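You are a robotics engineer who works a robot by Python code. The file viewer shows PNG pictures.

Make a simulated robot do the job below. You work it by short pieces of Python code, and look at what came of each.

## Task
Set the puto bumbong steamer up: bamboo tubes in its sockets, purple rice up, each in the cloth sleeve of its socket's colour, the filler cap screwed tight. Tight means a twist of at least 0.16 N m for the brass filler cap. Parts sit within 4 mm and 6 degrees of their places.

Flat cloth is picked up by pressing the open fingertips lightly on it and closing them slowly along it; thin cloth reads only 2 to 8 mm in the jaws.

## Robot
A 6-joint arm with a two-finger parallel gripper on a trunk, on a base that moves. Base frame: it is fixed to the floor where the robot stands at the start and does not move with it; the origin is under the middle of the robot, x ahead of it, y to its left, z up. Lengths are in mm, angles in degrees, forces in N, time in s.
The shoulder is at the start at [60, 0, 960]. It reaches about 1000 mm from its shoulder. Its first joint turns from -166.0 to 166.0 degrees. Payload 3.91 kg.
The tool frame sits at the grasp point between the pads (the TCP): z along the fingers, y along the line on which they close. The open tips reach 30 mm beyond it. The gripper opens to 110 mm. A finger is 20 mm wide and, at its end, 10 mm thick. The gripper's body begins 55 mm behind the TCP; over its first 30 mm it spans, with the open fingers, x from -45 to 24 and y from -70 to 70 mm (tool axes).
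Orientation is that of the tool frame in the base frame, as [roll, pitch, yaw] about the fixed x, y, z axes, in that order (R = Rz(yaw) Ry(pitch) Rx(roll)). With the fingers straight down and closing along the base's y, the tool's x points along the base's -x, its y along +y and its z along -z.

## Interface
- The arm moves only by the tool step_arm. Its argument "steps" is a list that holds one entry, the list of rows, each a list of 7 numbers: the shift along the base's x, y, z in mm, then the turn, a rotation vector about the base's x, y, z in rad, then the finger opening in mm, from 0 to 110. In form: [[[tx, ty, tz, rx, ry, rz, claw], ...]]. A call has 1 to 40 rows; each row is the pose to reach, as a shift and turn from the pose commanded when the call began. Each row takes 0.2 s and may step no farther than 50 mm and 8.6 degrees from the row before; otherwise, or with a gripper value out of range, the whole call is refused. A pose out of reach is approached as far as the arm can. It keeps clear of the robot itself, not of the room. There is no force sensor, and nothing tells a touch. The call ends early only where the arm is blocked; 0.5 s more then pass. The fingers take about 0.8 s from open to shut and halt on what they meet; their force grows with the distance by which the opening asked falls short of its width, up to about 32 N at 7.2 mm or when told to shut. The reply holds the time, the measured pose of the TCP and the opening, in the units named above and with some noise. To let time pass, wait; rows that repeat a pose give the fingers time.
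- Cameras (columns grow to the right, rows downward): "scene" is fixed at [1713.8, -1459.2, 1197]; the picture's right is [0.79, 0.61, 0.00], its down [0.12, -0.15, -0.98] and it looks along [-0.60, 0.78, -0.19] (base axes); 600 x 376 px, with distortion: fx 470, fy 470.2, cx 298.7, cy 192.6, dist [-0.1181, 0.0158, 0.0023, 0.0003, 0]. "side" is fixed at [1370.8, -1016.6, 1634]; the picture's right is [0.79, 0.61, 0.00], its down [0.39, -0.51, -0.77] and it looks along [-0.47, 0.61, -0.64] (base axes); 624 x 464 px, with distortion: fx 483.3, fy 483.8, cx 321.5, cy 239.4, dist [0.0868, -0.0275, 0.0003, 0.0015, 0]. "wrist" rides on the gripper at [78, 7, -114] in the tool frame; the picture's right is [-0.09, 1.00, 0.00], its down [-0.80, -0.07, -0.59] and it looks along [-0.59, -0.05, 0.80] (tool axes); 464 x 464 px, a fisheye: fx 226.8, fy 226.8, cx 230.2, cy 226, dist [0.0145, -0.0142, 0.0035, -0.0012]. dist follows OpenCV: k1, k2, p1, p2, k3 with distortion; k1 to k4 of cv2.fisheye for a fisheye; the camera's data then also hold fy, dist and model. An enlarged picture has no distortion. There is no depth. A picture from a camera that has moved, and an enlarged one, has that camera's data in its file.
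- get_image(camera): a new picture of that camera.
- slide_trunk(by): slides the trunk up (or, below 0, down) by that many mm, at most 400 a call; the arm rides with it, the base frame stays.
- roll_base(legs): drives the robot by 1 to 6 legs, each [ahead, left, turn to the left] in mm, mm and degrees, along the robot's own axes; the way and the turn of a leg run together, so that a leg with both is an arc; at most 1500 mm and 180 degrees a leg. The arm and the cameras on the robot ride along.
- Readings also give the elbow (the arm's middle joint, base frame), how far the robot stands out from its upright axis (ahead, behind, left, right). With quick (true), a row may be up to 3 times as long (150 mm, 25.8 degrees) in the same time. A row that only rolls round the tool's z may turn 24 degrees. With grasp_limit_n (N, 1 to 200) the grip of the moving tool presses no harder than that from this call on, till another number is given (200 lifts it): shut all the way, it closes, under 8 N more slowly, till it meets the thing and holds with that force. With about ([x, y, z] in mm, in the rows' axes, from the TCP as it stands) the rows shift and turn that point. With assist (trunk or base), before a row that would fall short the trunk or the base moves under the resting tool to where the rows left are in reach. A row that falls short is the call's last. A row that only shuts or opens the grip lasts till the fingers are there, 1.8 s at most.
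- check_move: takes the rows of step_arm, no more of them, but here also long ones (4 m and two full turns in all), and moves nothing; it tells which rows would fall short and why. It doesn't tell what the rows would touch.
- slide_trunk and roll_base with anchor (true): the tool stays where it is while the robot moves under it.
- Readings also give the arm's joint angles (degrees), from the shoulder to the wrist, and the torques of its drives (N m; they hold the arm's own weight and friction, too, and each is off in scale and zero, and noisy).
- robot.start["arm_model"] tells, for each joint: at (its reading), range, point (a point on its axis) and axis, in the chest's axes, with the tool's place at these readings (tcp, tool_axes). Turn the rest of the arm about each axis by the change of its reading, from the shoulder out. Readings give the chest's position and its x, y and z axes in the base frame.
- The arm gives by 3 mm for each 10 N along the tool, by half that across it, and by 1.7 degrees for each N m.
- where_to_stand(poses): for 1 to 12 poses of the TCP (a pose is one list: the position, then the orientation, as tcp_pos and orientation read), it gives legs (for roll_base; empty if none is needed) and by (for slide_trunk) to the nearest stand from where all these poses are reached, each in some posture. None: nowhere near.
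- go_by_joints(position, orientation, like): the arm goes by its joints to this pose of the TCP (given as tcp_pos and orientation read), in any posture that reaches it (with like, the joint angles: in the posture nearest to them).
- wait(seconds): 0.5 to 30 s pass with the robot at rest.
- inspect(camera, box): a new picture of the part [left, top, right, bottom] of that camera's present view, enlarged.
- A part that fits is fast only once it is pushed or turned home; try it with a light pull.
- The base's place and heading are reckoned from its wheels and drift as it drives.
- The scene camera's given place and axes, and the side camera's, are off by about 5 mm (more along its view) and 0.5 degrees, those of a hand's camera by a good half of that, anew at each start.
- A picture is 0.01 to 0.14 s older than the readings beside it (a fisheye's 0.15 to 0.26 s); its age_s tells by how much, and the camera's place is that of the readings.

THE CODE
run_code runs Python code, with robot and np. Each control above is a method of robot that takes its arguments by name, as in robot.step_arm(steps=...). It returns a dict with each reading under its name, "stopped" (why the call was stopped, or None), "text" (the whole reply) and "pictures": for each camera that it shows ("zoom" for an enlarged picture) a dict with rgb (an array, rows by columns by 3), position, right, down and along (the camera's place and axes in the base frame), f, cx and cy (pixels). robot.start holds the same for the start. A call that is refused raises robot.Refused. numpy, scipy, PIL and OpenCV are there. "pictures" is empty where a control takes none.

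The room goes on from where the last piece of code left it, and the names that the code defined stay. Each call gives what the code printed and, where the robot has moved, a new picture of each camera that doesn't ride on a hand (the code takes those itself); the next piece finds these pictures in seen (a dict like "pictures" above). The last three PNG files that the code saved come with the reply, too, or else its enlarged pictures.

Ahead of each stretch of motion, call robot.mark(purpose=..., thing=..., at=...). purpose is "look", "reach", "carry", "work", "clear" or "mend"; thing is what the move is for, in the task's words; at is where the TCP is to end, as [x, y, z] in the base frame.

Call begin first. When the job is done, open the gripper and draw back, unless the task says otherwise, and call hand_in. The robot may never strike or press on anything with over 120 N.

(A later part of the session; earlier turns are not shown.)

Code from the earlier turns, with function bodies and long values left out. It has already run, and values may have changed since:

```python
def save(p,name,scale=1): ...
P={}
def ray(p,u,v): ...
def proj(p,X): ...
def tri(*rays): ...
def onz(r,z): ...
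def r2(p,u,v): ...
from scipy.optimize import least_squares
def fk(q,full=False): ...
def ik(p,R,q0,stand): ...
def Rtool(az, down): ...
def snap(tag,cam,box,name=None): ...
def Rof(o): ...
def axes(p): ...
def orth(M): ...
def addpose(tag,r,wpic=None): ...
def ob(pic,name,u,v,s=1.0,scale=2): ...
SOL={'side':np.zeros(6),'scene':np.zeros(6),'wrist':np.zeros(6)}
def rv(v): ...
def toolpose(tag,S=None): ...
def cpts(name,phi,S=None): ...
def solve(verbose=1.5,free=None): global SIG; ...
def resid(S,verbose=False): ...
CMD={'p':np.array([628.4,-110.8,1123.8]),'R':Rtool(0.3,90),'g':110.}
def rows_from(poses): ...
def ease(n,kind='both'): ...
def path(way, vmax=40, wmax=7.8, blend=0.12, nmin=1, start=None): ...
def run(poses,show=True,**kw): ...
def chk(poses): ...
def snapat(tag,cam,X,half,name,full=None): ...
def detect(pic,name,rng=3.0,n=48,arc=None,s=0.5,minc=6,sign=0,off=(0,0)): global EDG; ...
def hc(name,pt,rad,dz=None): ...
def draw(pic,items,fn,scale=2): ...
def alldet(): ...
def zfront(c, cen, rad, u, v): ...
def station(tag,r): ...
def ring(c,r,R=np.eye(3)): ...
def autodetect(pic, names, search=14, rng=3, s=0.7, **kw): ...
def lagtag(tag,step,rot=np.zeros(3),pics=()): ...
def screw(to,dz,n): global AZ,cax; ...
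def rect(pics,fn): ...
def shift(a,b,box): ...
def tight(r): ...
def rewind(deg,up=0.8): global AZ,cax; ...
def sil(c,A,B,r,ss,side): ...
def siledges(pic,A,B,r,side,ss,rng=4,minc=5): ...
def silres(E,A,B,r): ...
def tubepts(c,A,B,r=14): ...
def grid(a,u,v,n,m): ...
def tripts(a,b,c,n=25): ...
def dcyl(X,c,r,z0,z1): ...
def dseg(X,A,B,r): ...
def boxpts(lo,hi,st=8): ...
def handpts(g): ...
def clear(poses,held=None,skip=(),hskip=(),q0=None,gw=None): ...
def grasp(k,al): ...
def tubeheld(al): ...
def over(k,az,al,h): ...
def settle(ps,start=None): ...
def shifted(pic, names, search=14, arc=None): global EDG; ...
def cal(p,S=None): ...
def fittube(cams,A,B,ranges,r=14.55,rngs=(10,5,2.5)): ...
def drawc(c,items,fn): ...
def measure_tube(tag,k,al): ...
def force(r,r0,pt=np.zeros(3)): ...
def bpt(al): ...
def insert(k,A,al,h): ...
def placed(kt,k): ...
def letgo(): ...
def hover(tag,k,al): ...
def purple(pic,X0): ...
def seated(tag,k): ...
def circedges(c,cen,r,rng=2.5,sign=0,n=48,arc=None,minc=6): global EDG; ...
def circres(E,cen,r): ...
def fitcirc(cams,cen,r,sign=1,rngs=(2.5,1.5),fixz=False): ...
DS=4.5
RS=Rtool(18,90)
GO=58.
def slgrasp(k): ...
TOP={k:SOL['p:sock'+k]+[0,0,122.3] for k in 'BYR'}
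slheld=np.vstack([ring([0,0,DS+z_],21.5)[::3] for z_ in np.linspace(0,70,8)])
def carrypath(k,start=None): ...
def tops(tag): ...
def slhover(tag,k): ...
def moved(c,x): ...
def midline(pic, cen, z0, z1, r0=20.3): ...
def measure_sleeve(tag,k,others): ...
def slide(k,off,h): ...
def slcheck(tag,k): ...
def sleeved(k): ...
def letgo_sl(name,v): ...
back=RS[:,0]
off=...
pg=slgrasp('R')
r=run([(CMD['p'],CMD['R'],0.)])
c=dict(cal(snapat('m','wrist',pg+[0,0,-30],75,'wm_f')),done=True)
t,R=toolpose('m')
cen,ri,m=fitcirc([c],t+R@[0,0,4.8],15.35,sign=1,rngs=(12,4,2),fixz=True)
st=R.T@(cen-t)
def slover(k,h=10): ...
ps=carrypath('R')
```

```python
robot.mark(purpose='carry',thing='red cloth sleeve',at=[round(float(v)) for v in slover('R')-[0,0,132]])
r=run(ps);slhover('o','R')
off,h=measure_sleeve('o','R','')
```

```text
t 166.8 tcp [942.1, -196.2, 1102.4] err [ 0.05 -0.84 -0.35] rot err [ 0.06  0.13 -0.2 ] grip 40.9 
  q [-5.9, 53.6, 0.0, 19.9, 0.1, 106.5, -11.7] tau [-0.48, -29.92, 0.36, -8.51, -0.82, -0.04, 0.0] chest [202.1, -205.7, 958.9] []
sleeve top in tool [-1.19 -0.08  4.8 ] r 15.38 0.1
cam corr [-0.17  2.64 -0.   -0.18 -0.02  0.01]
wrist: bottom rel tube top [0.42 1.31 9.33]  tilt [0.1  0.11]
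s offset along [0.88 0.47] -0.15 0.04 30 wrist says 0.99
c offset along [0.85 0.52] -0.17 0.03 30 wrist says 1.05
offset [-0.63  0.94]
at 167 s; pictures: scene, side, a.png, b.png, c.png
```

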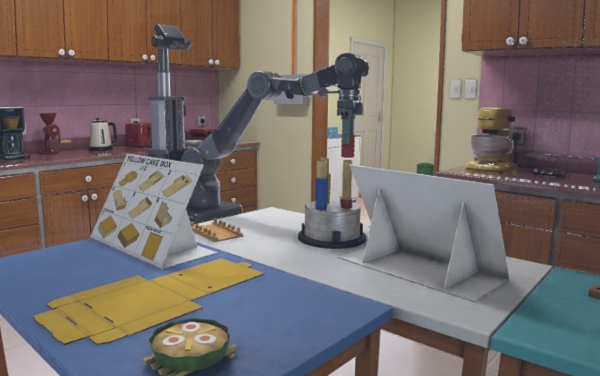

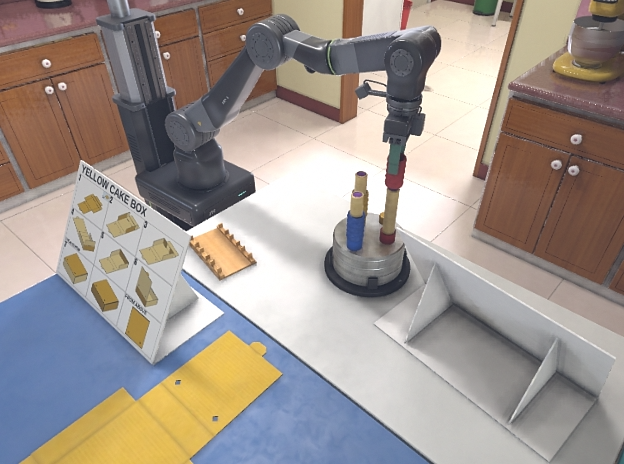

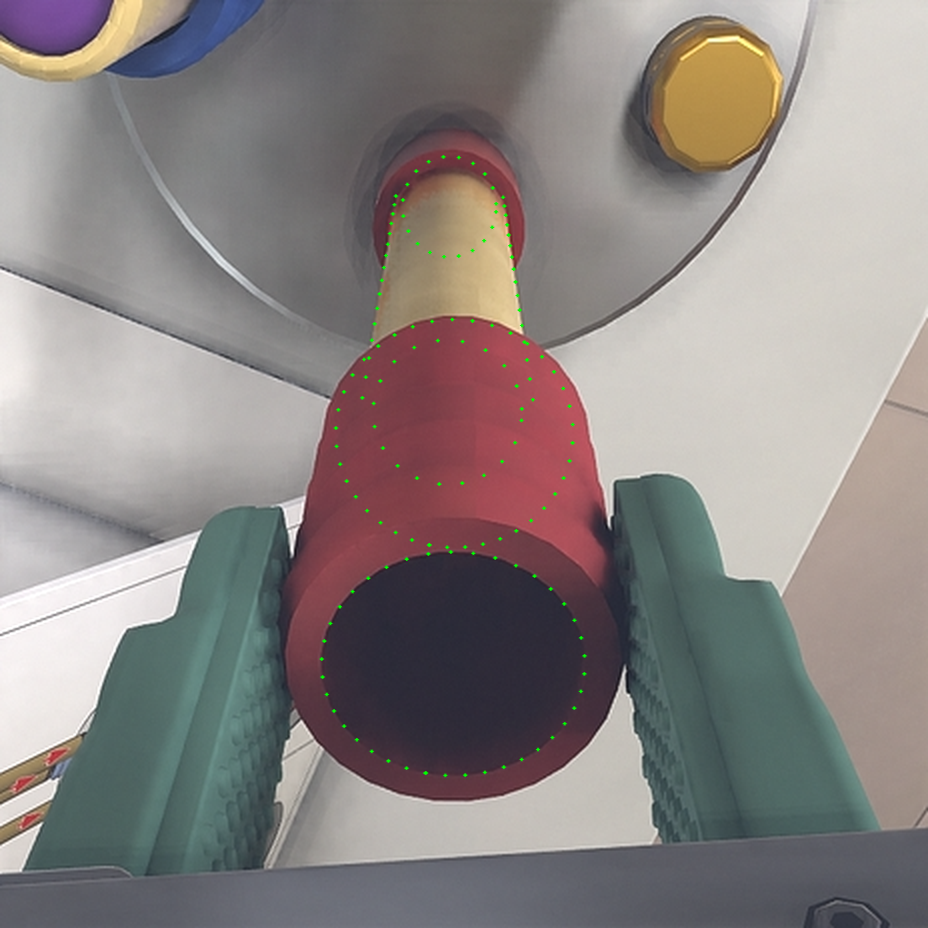

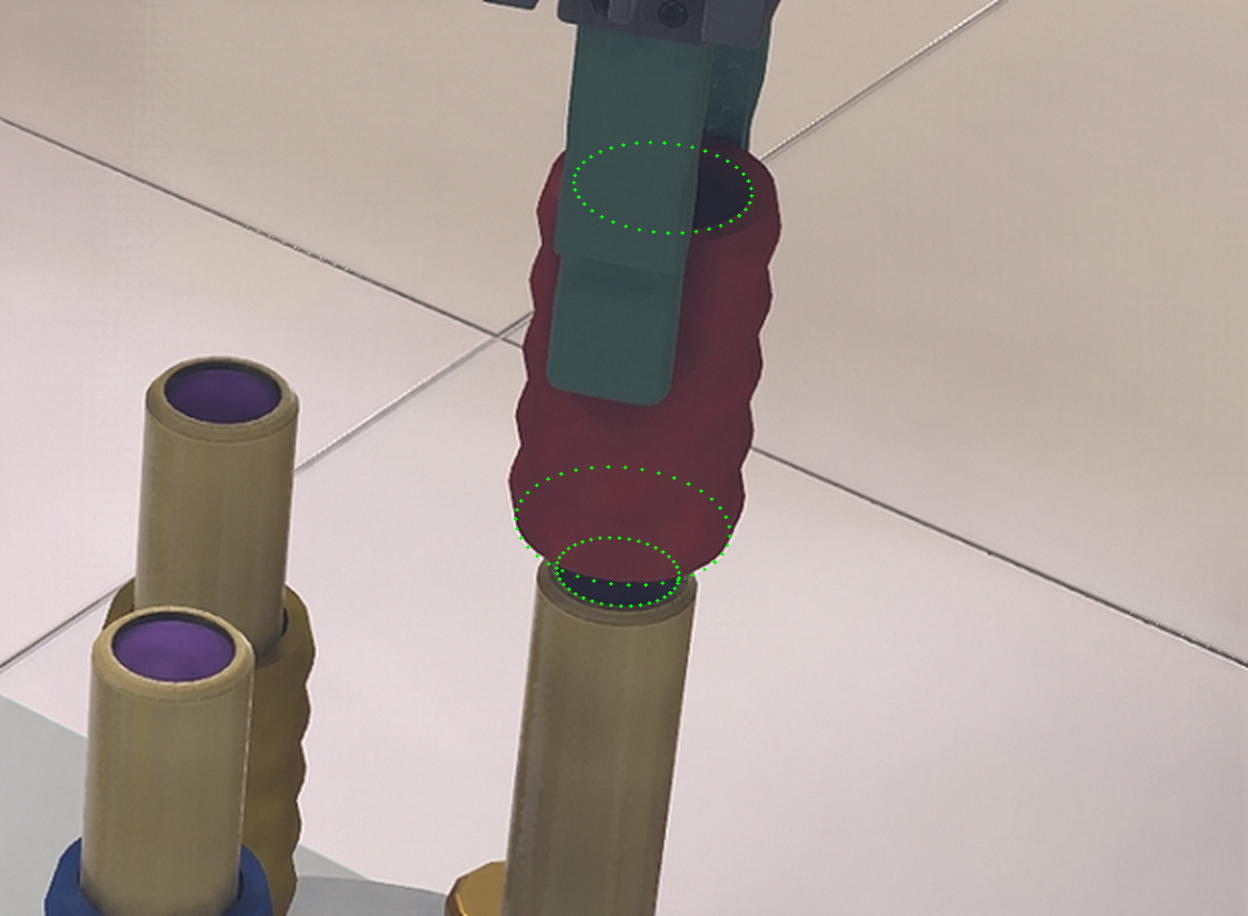

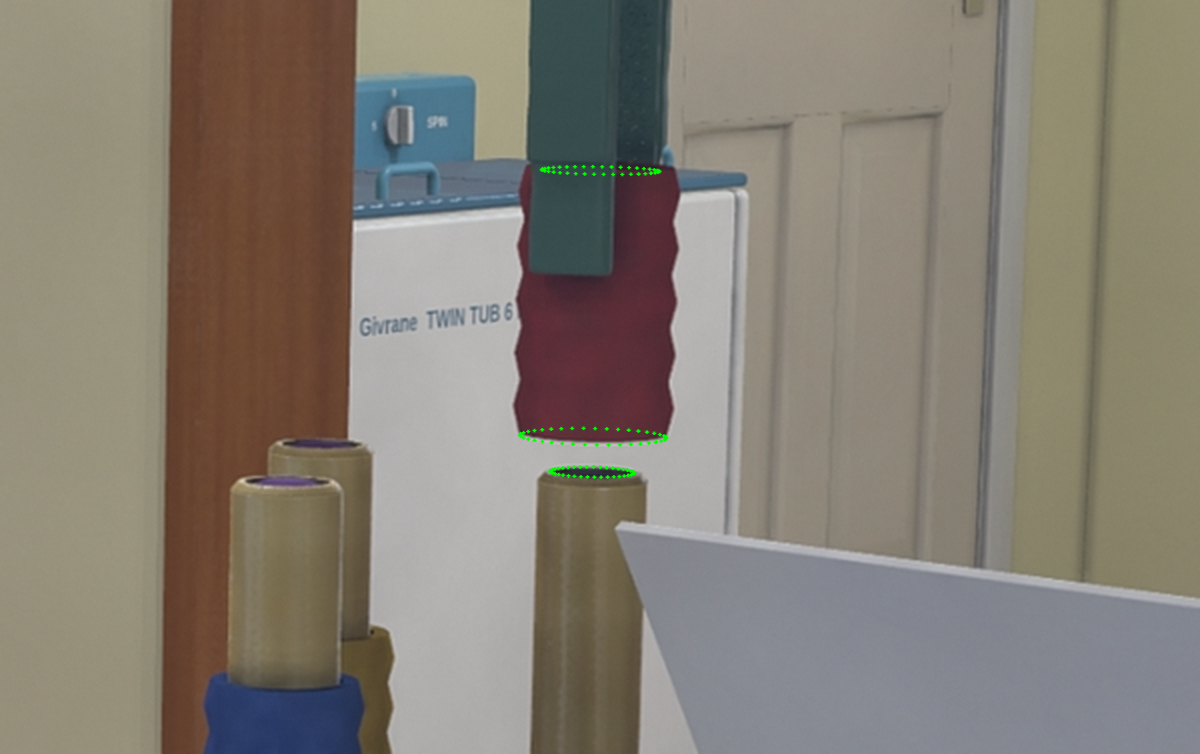

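```python
r=slide('R',off*0.85,10.2);slcheck('p','R')
```

```text
t 168.2 tcp [942.6, -196.0, 1087.3] err [0.01 0.16 0.75] rot err [ 0.06  0.13 -0.2 ] grip 40.9 
  q [-5.9, 53.3, 0.0, 23.0, 0.1, 103.7, -11.7] tau [-0.48, -29.17, 0.37, -8.59, -0.94, -0.04, -0.02] chest [202.1, -205.7, 958.9] []
F [-0.17  0.31  0.37]
t 170.6 tcp [941.7, -198.2, 969.8] err [-0.71 -1.29  0.5 ] rot err [ 0.1   0.03 -0.2 ] grip 40.9 
  q [-5.7, 54.3, 0.0, 39.6, 0.1, 86.0, -11.9] tau [0.27, -26.18, 0.34, -7.6, -1.01, -0.11, 0.01] chest [201.8, -205.6, 959.0] []
at 171 s; pictures: scene, side, a.png, b.png, c.png
```

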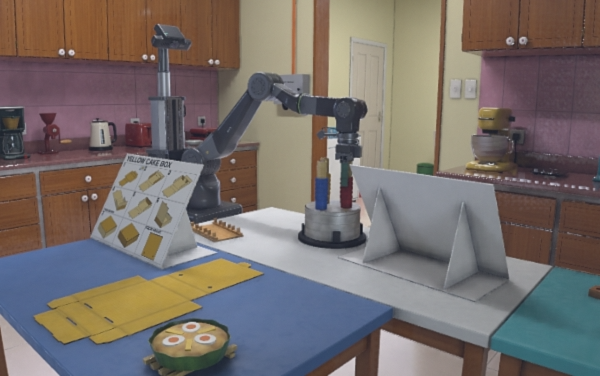

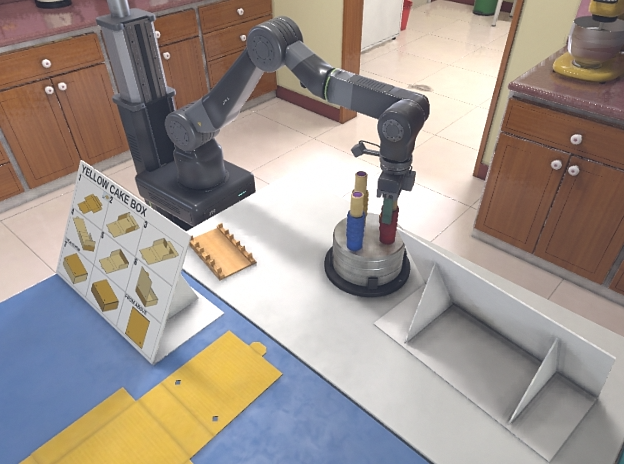

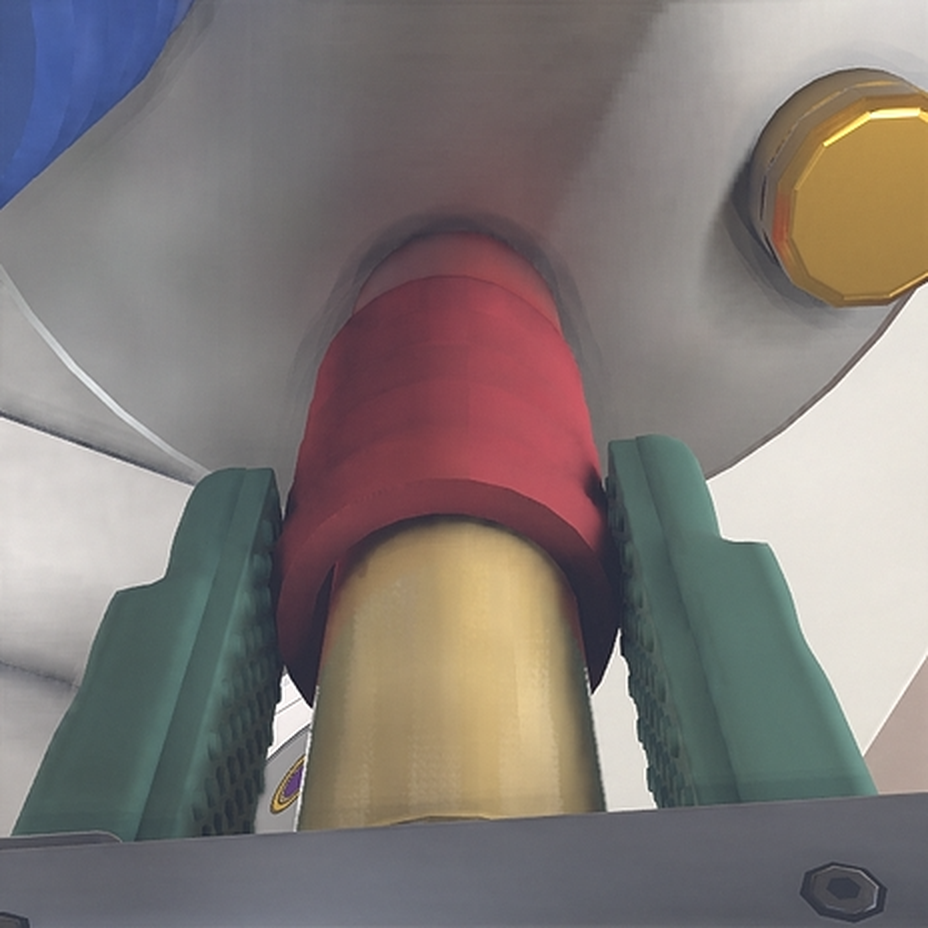

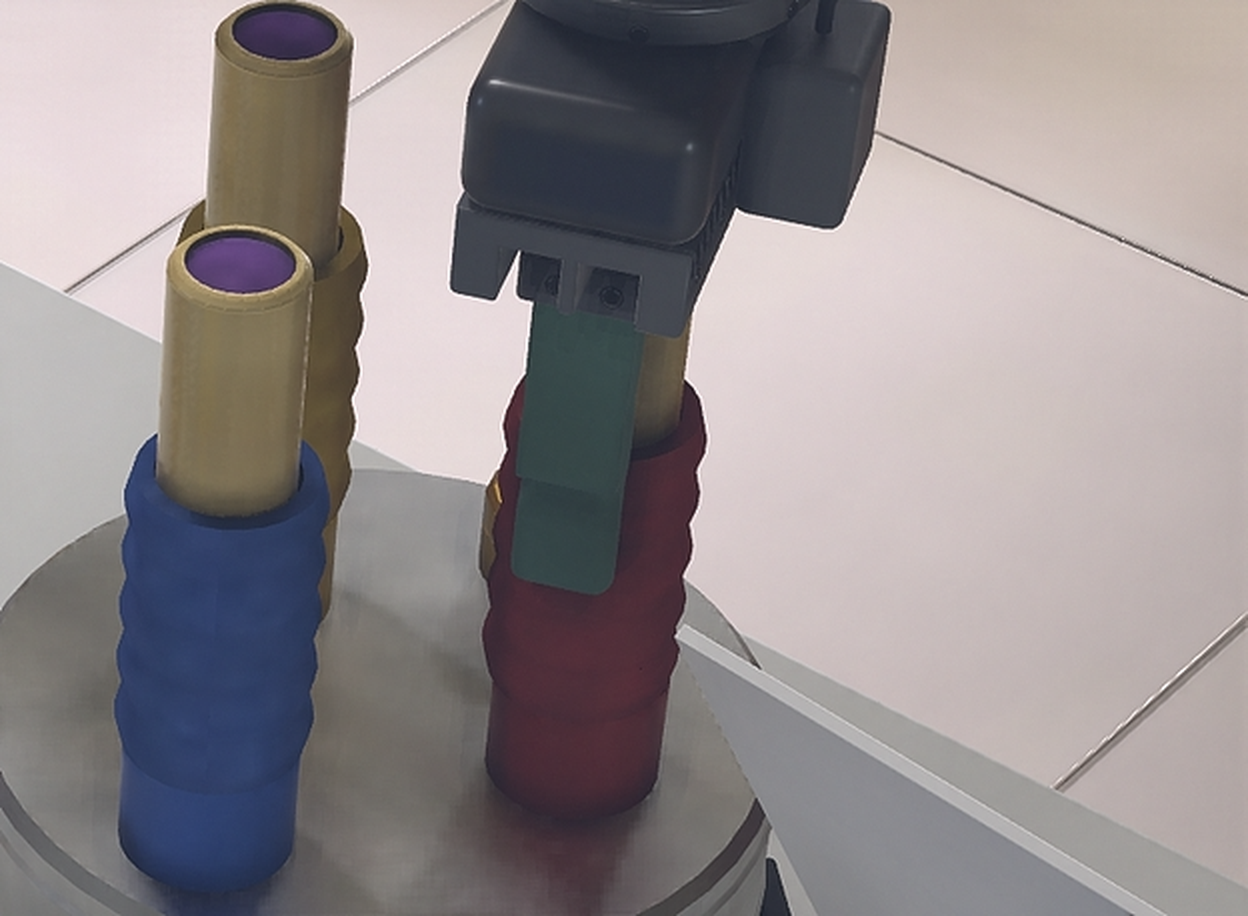

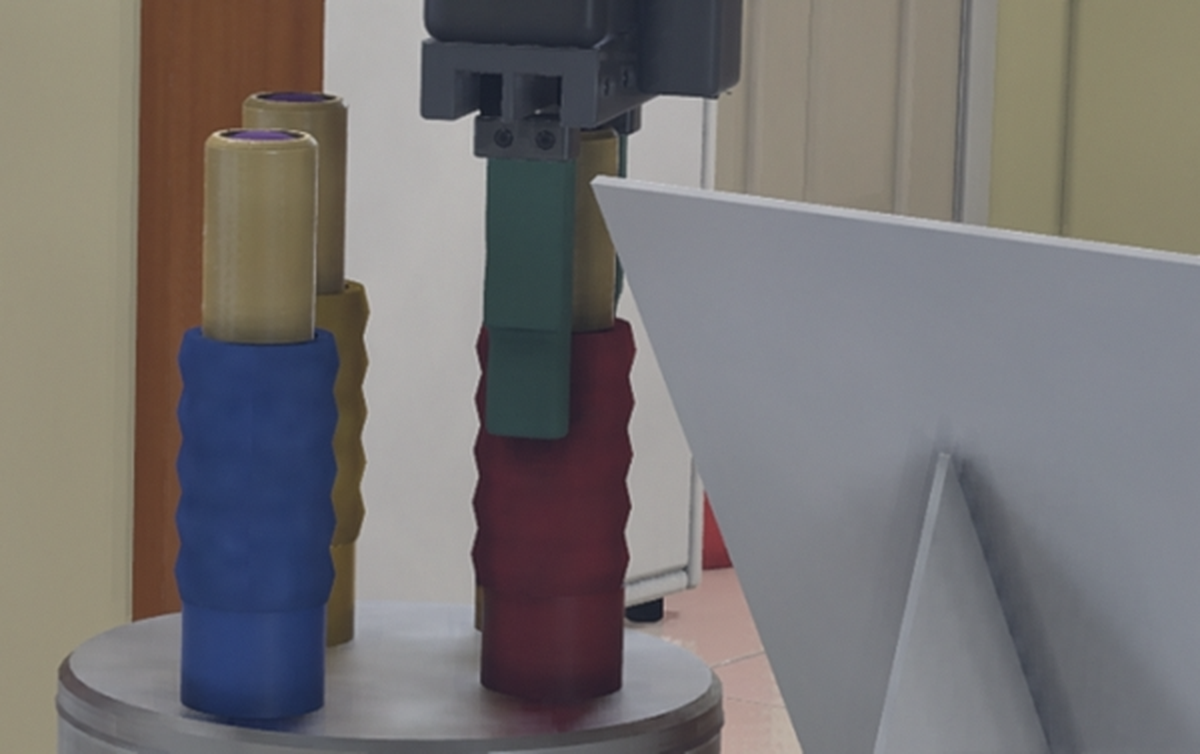

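```python
sleeved('R')
pe=np.array([730,-200,1100.])
robot.mark(purpose='clear',thing='red cloth sleeve',at=[730,-200,1100])
ps=[(CMD['p'],RS,GO)]+settle(path([(CMD['p']+[0,0,118],RS,GO),(pe,RS,80.)],vmax=32,start=(CMD['p'],RS,GO)))
clear(ps)
r=run(ps)
station('q',r);tops('q')
X=np.array([896,-217,896.])
a=snapat('q','wrist',X+[0,0,30],70,'wq_f');b=snapat('q','side',X+[0,0,30],75,'sq_f');c=snapat('q','scene',X+[0,0,25],75,'cq_f')
for k in 'BR':
    for pre in 'sc': print(k,pre,[np.round(v,2) for v in midline(pre+'q_t',SOL['p:sock'+k],905,955)[1:3]])
save(a,'a.png',2);save(b,'b.png',2);save(c,'c.png',2)
```

```text
n 17 hand {'sockR': (44.2, 0), 'upR': (6.0, 0), 'upB': (30.2, 0), 'upY': (43.2, 8), 'onB': (36.1, 0), 'onR': (6.9, 0)} held {}
  q min [ -8.  21.   0.  27.  -0.  86. -12.] max [ -6.  55.   0.  73.  -0. 101.  -9.] step [0. 5. 0. 8. 0. 5. 0.] end [-8. 21.  0. 73. -0. 86. -9.]
t 175.2 tcp [731.6, -202.4, 1102.4] err [ 1.6 -2.4  2.4] rot err [-0.25 -0.19 -0.1 ] grip 80.0 
  q [-8.1, 21.1, 0.0, 72.5, -0.3, 86.3, -9.4] tau [-0.66, -16.58, 0.38, -8.63, -0.94, 0.04, 0.03] chest [202.2, -204.5, 960.7] []
B [ -0.44  -0.07 122.11] 11.11 0.15
Y [-16.43  13.17 109.35] 11.4 0.49
R [ -0.93   0.01 122.24] 11.15 0.14
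B s [np.float64(0.22), np.float64(0.58)]
B c [np.float64(-0.11), np.float64(0.05)]
R s [np.float64(-1.33), np.float64(0.16)]
R c [np.float64(-1.36), np.float64(0.03)]
at 175 s; pictures: scene, side, a.png, b.png, c.png
```

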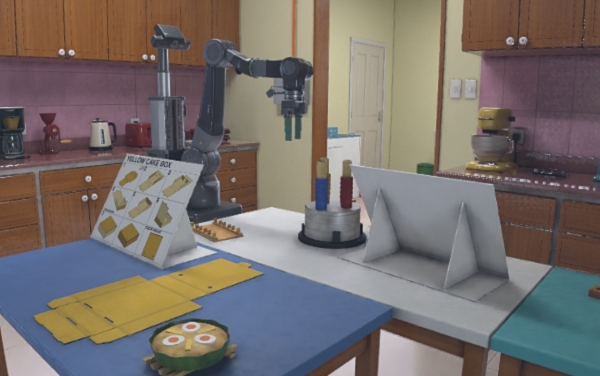

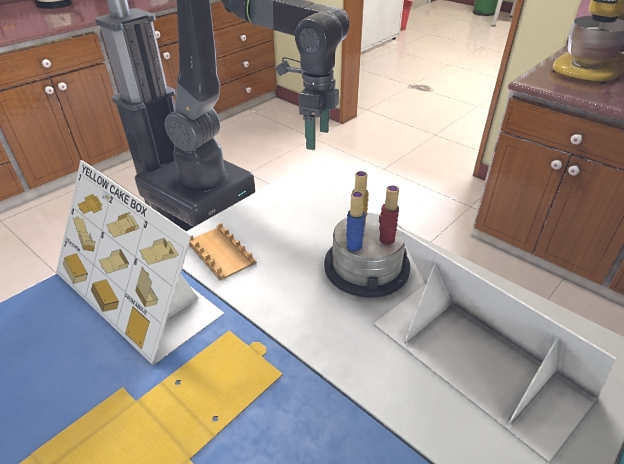

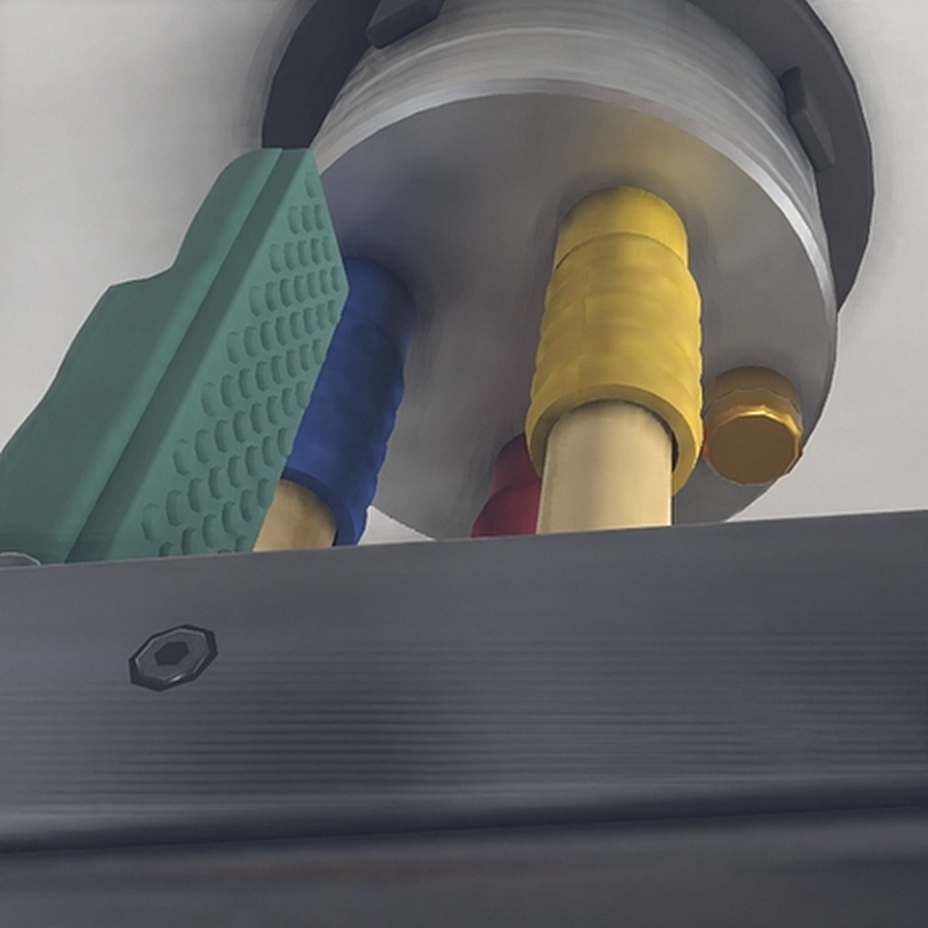

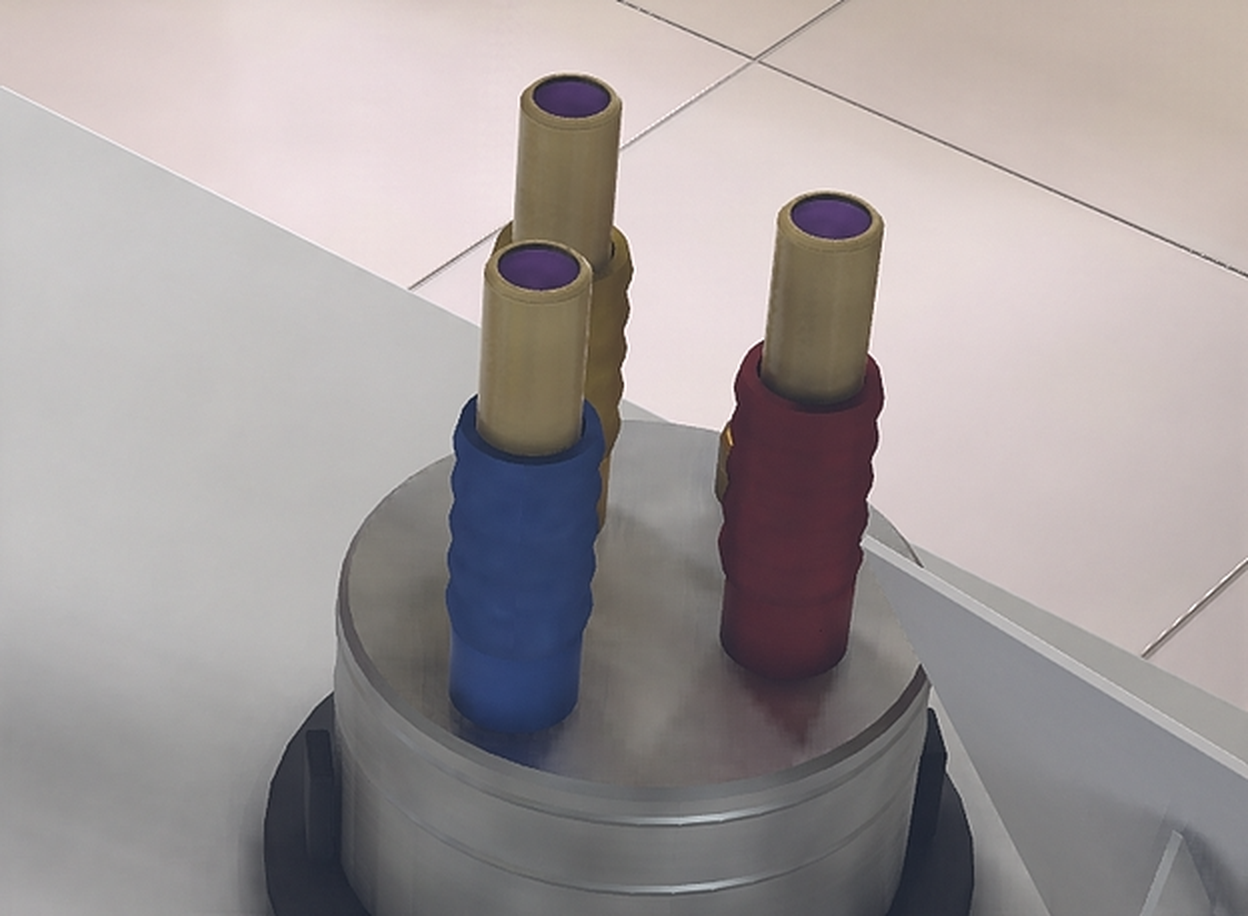

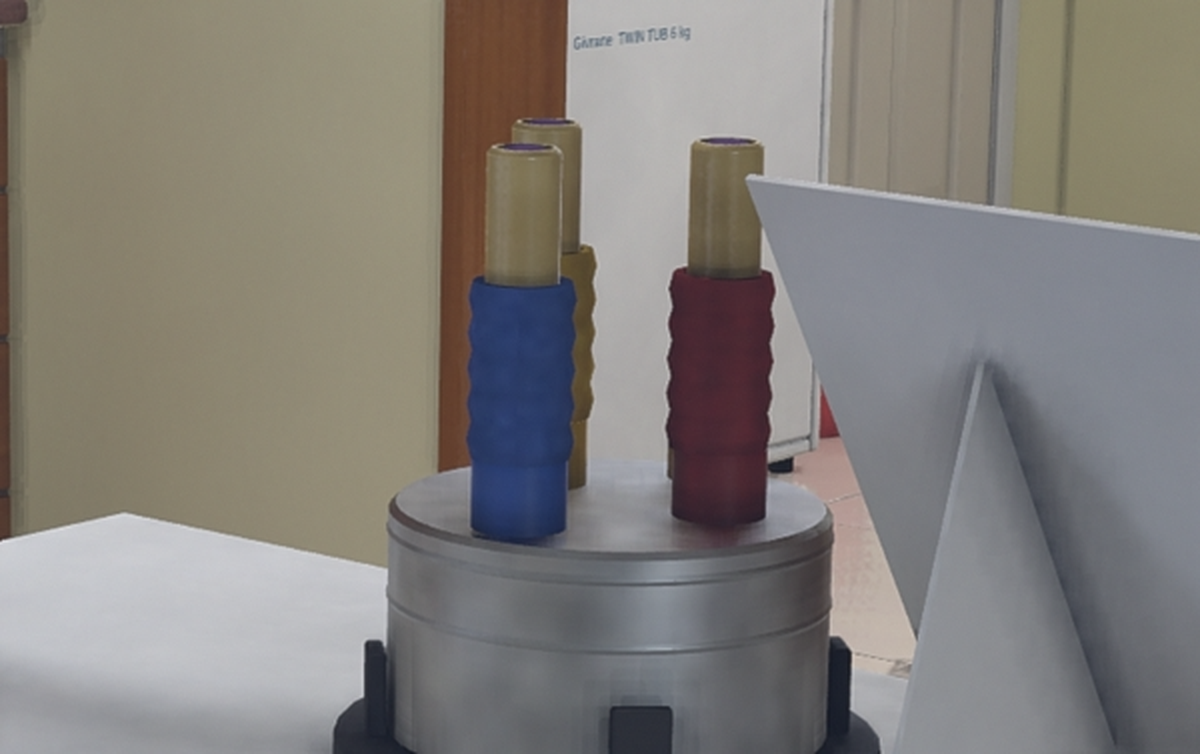

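```python
cs2,cc2=cal('sq_t'),cal('cq_t')
Xt,rr_,m=fitcirc([cs2,cc2],SOL['p:sockY']+[-0.7,0,122.4],11.1);print('Y top',Xt-SOL['p:sockY'],rr_,m)
print('Y top shift since before',shift('sn_t','sq_t',(228,38,312,95)),shift('cn_t','cq_t',(230,62,295,86)))
print('cap: just tightened vs after release',shift('s_steam2','s_steam2',(365,128,452,215)))
a=snapat('q','wrist',SOL['p:neck']+[0,0,5],39,'wq_cap')
save(a,'a.png',2)
c=cal('wq_cap');cen=np.r_[SOL['p:neck'][:2],889.9]
c2=cal('s_steam2')
for uv in [(823,268),(803,348),(838,346),(866,337),(773,338)]:
    d=onz(r2(c2,*uv),889.9)-onz(r2(c2,818,308),889.9);print(round(np.degrees(np.arctan2(d[1],d[0]))%30,1),end=' ')
c3=cal('wp_f');print()
for uv in [(833,135),(871,119),(911,123),(797,209),(807,252),(831,285)]:
    d=onz(r2(c3,*uv),889.9)-onz(r2(c3,878,207),889.9);print(round(np.degrees(np.arctan2(d[1],d[0]))%30,1),end=' ')
c4=cal('sS_f');print()
for uv in [(651,397),(640,488),(678,484),(604,479),(708,471)]:
    d=onz(r2(c4,*uv),889.9)-onz(r2(c4,651,442),889.9);print(round(np.degrees(np.arctan2(d[1],d[0]))%30,1),end=' ')
```

```text
Y top [ -0.77   0.06 122.45] 11.14361644374242 0.1746524610998486
Y top shift since before [-0.01 -0.16] [0.01 0.17]
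cap: just tightened vs after release [ 0. -0.]
28.0 19.9 20.2 20.1 22.9 
23.8 29.2 1.3 14.2 17.5 19.8 
2.2 24.2 24.0 27.1 25.5
at 175 s; pictures: a.png
```

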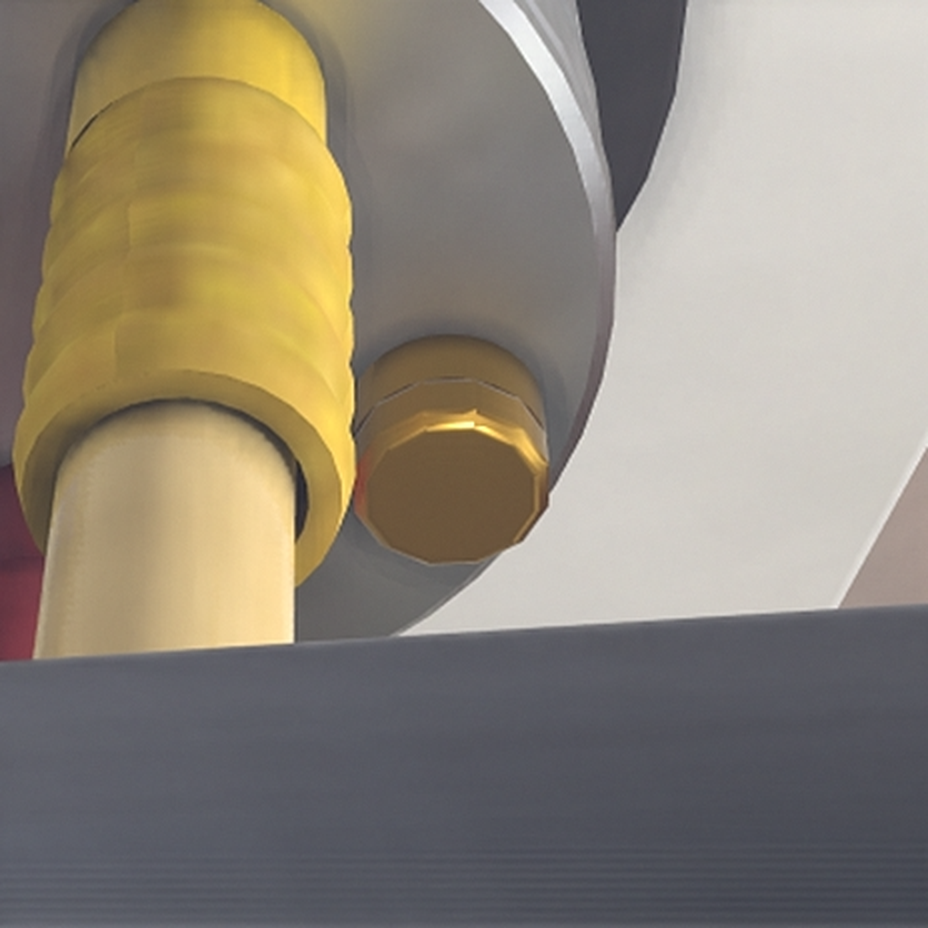

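```python
def vang(pic,uvs,z=889.9):
    c=cal(pic);X=np.array([onz(r2(c,*uv),z)[:2] for uv in uvs])
    s=least_squares(lambda x:np.linalg.norm(X-x[:2],axis=1)-x[2],np.r_[X.mean(0),14]);d=X-s.x[:2]
    a=np.angle(np.exp(12j*np.arctan2(d[:,1],d[:,0])).mean())/12;return round(np.degrees(a)%30,1),s.x
print('now',vang('wq_cap',[(476,425),(436,427),(513,442),(534,471),(534,506),(512,537),(474,557),(431,558),(393,542)]))
print('when tightened',vang('wS_f',[(483,397),(398,404),(566,435),(326,454),(438,659),(517,655),(584,615),(361,633)]))
```

```text
now (np.float64(0.4), array([ 902.93, -139.76,   13.6 ]))
when tightened (np.float64(29.2), array([ 902.06, -141.17,   14.15]))
at 175 s; pictures: none, as the robot has not moved
```

Request:
hand_in()

```text
Handed in.
```

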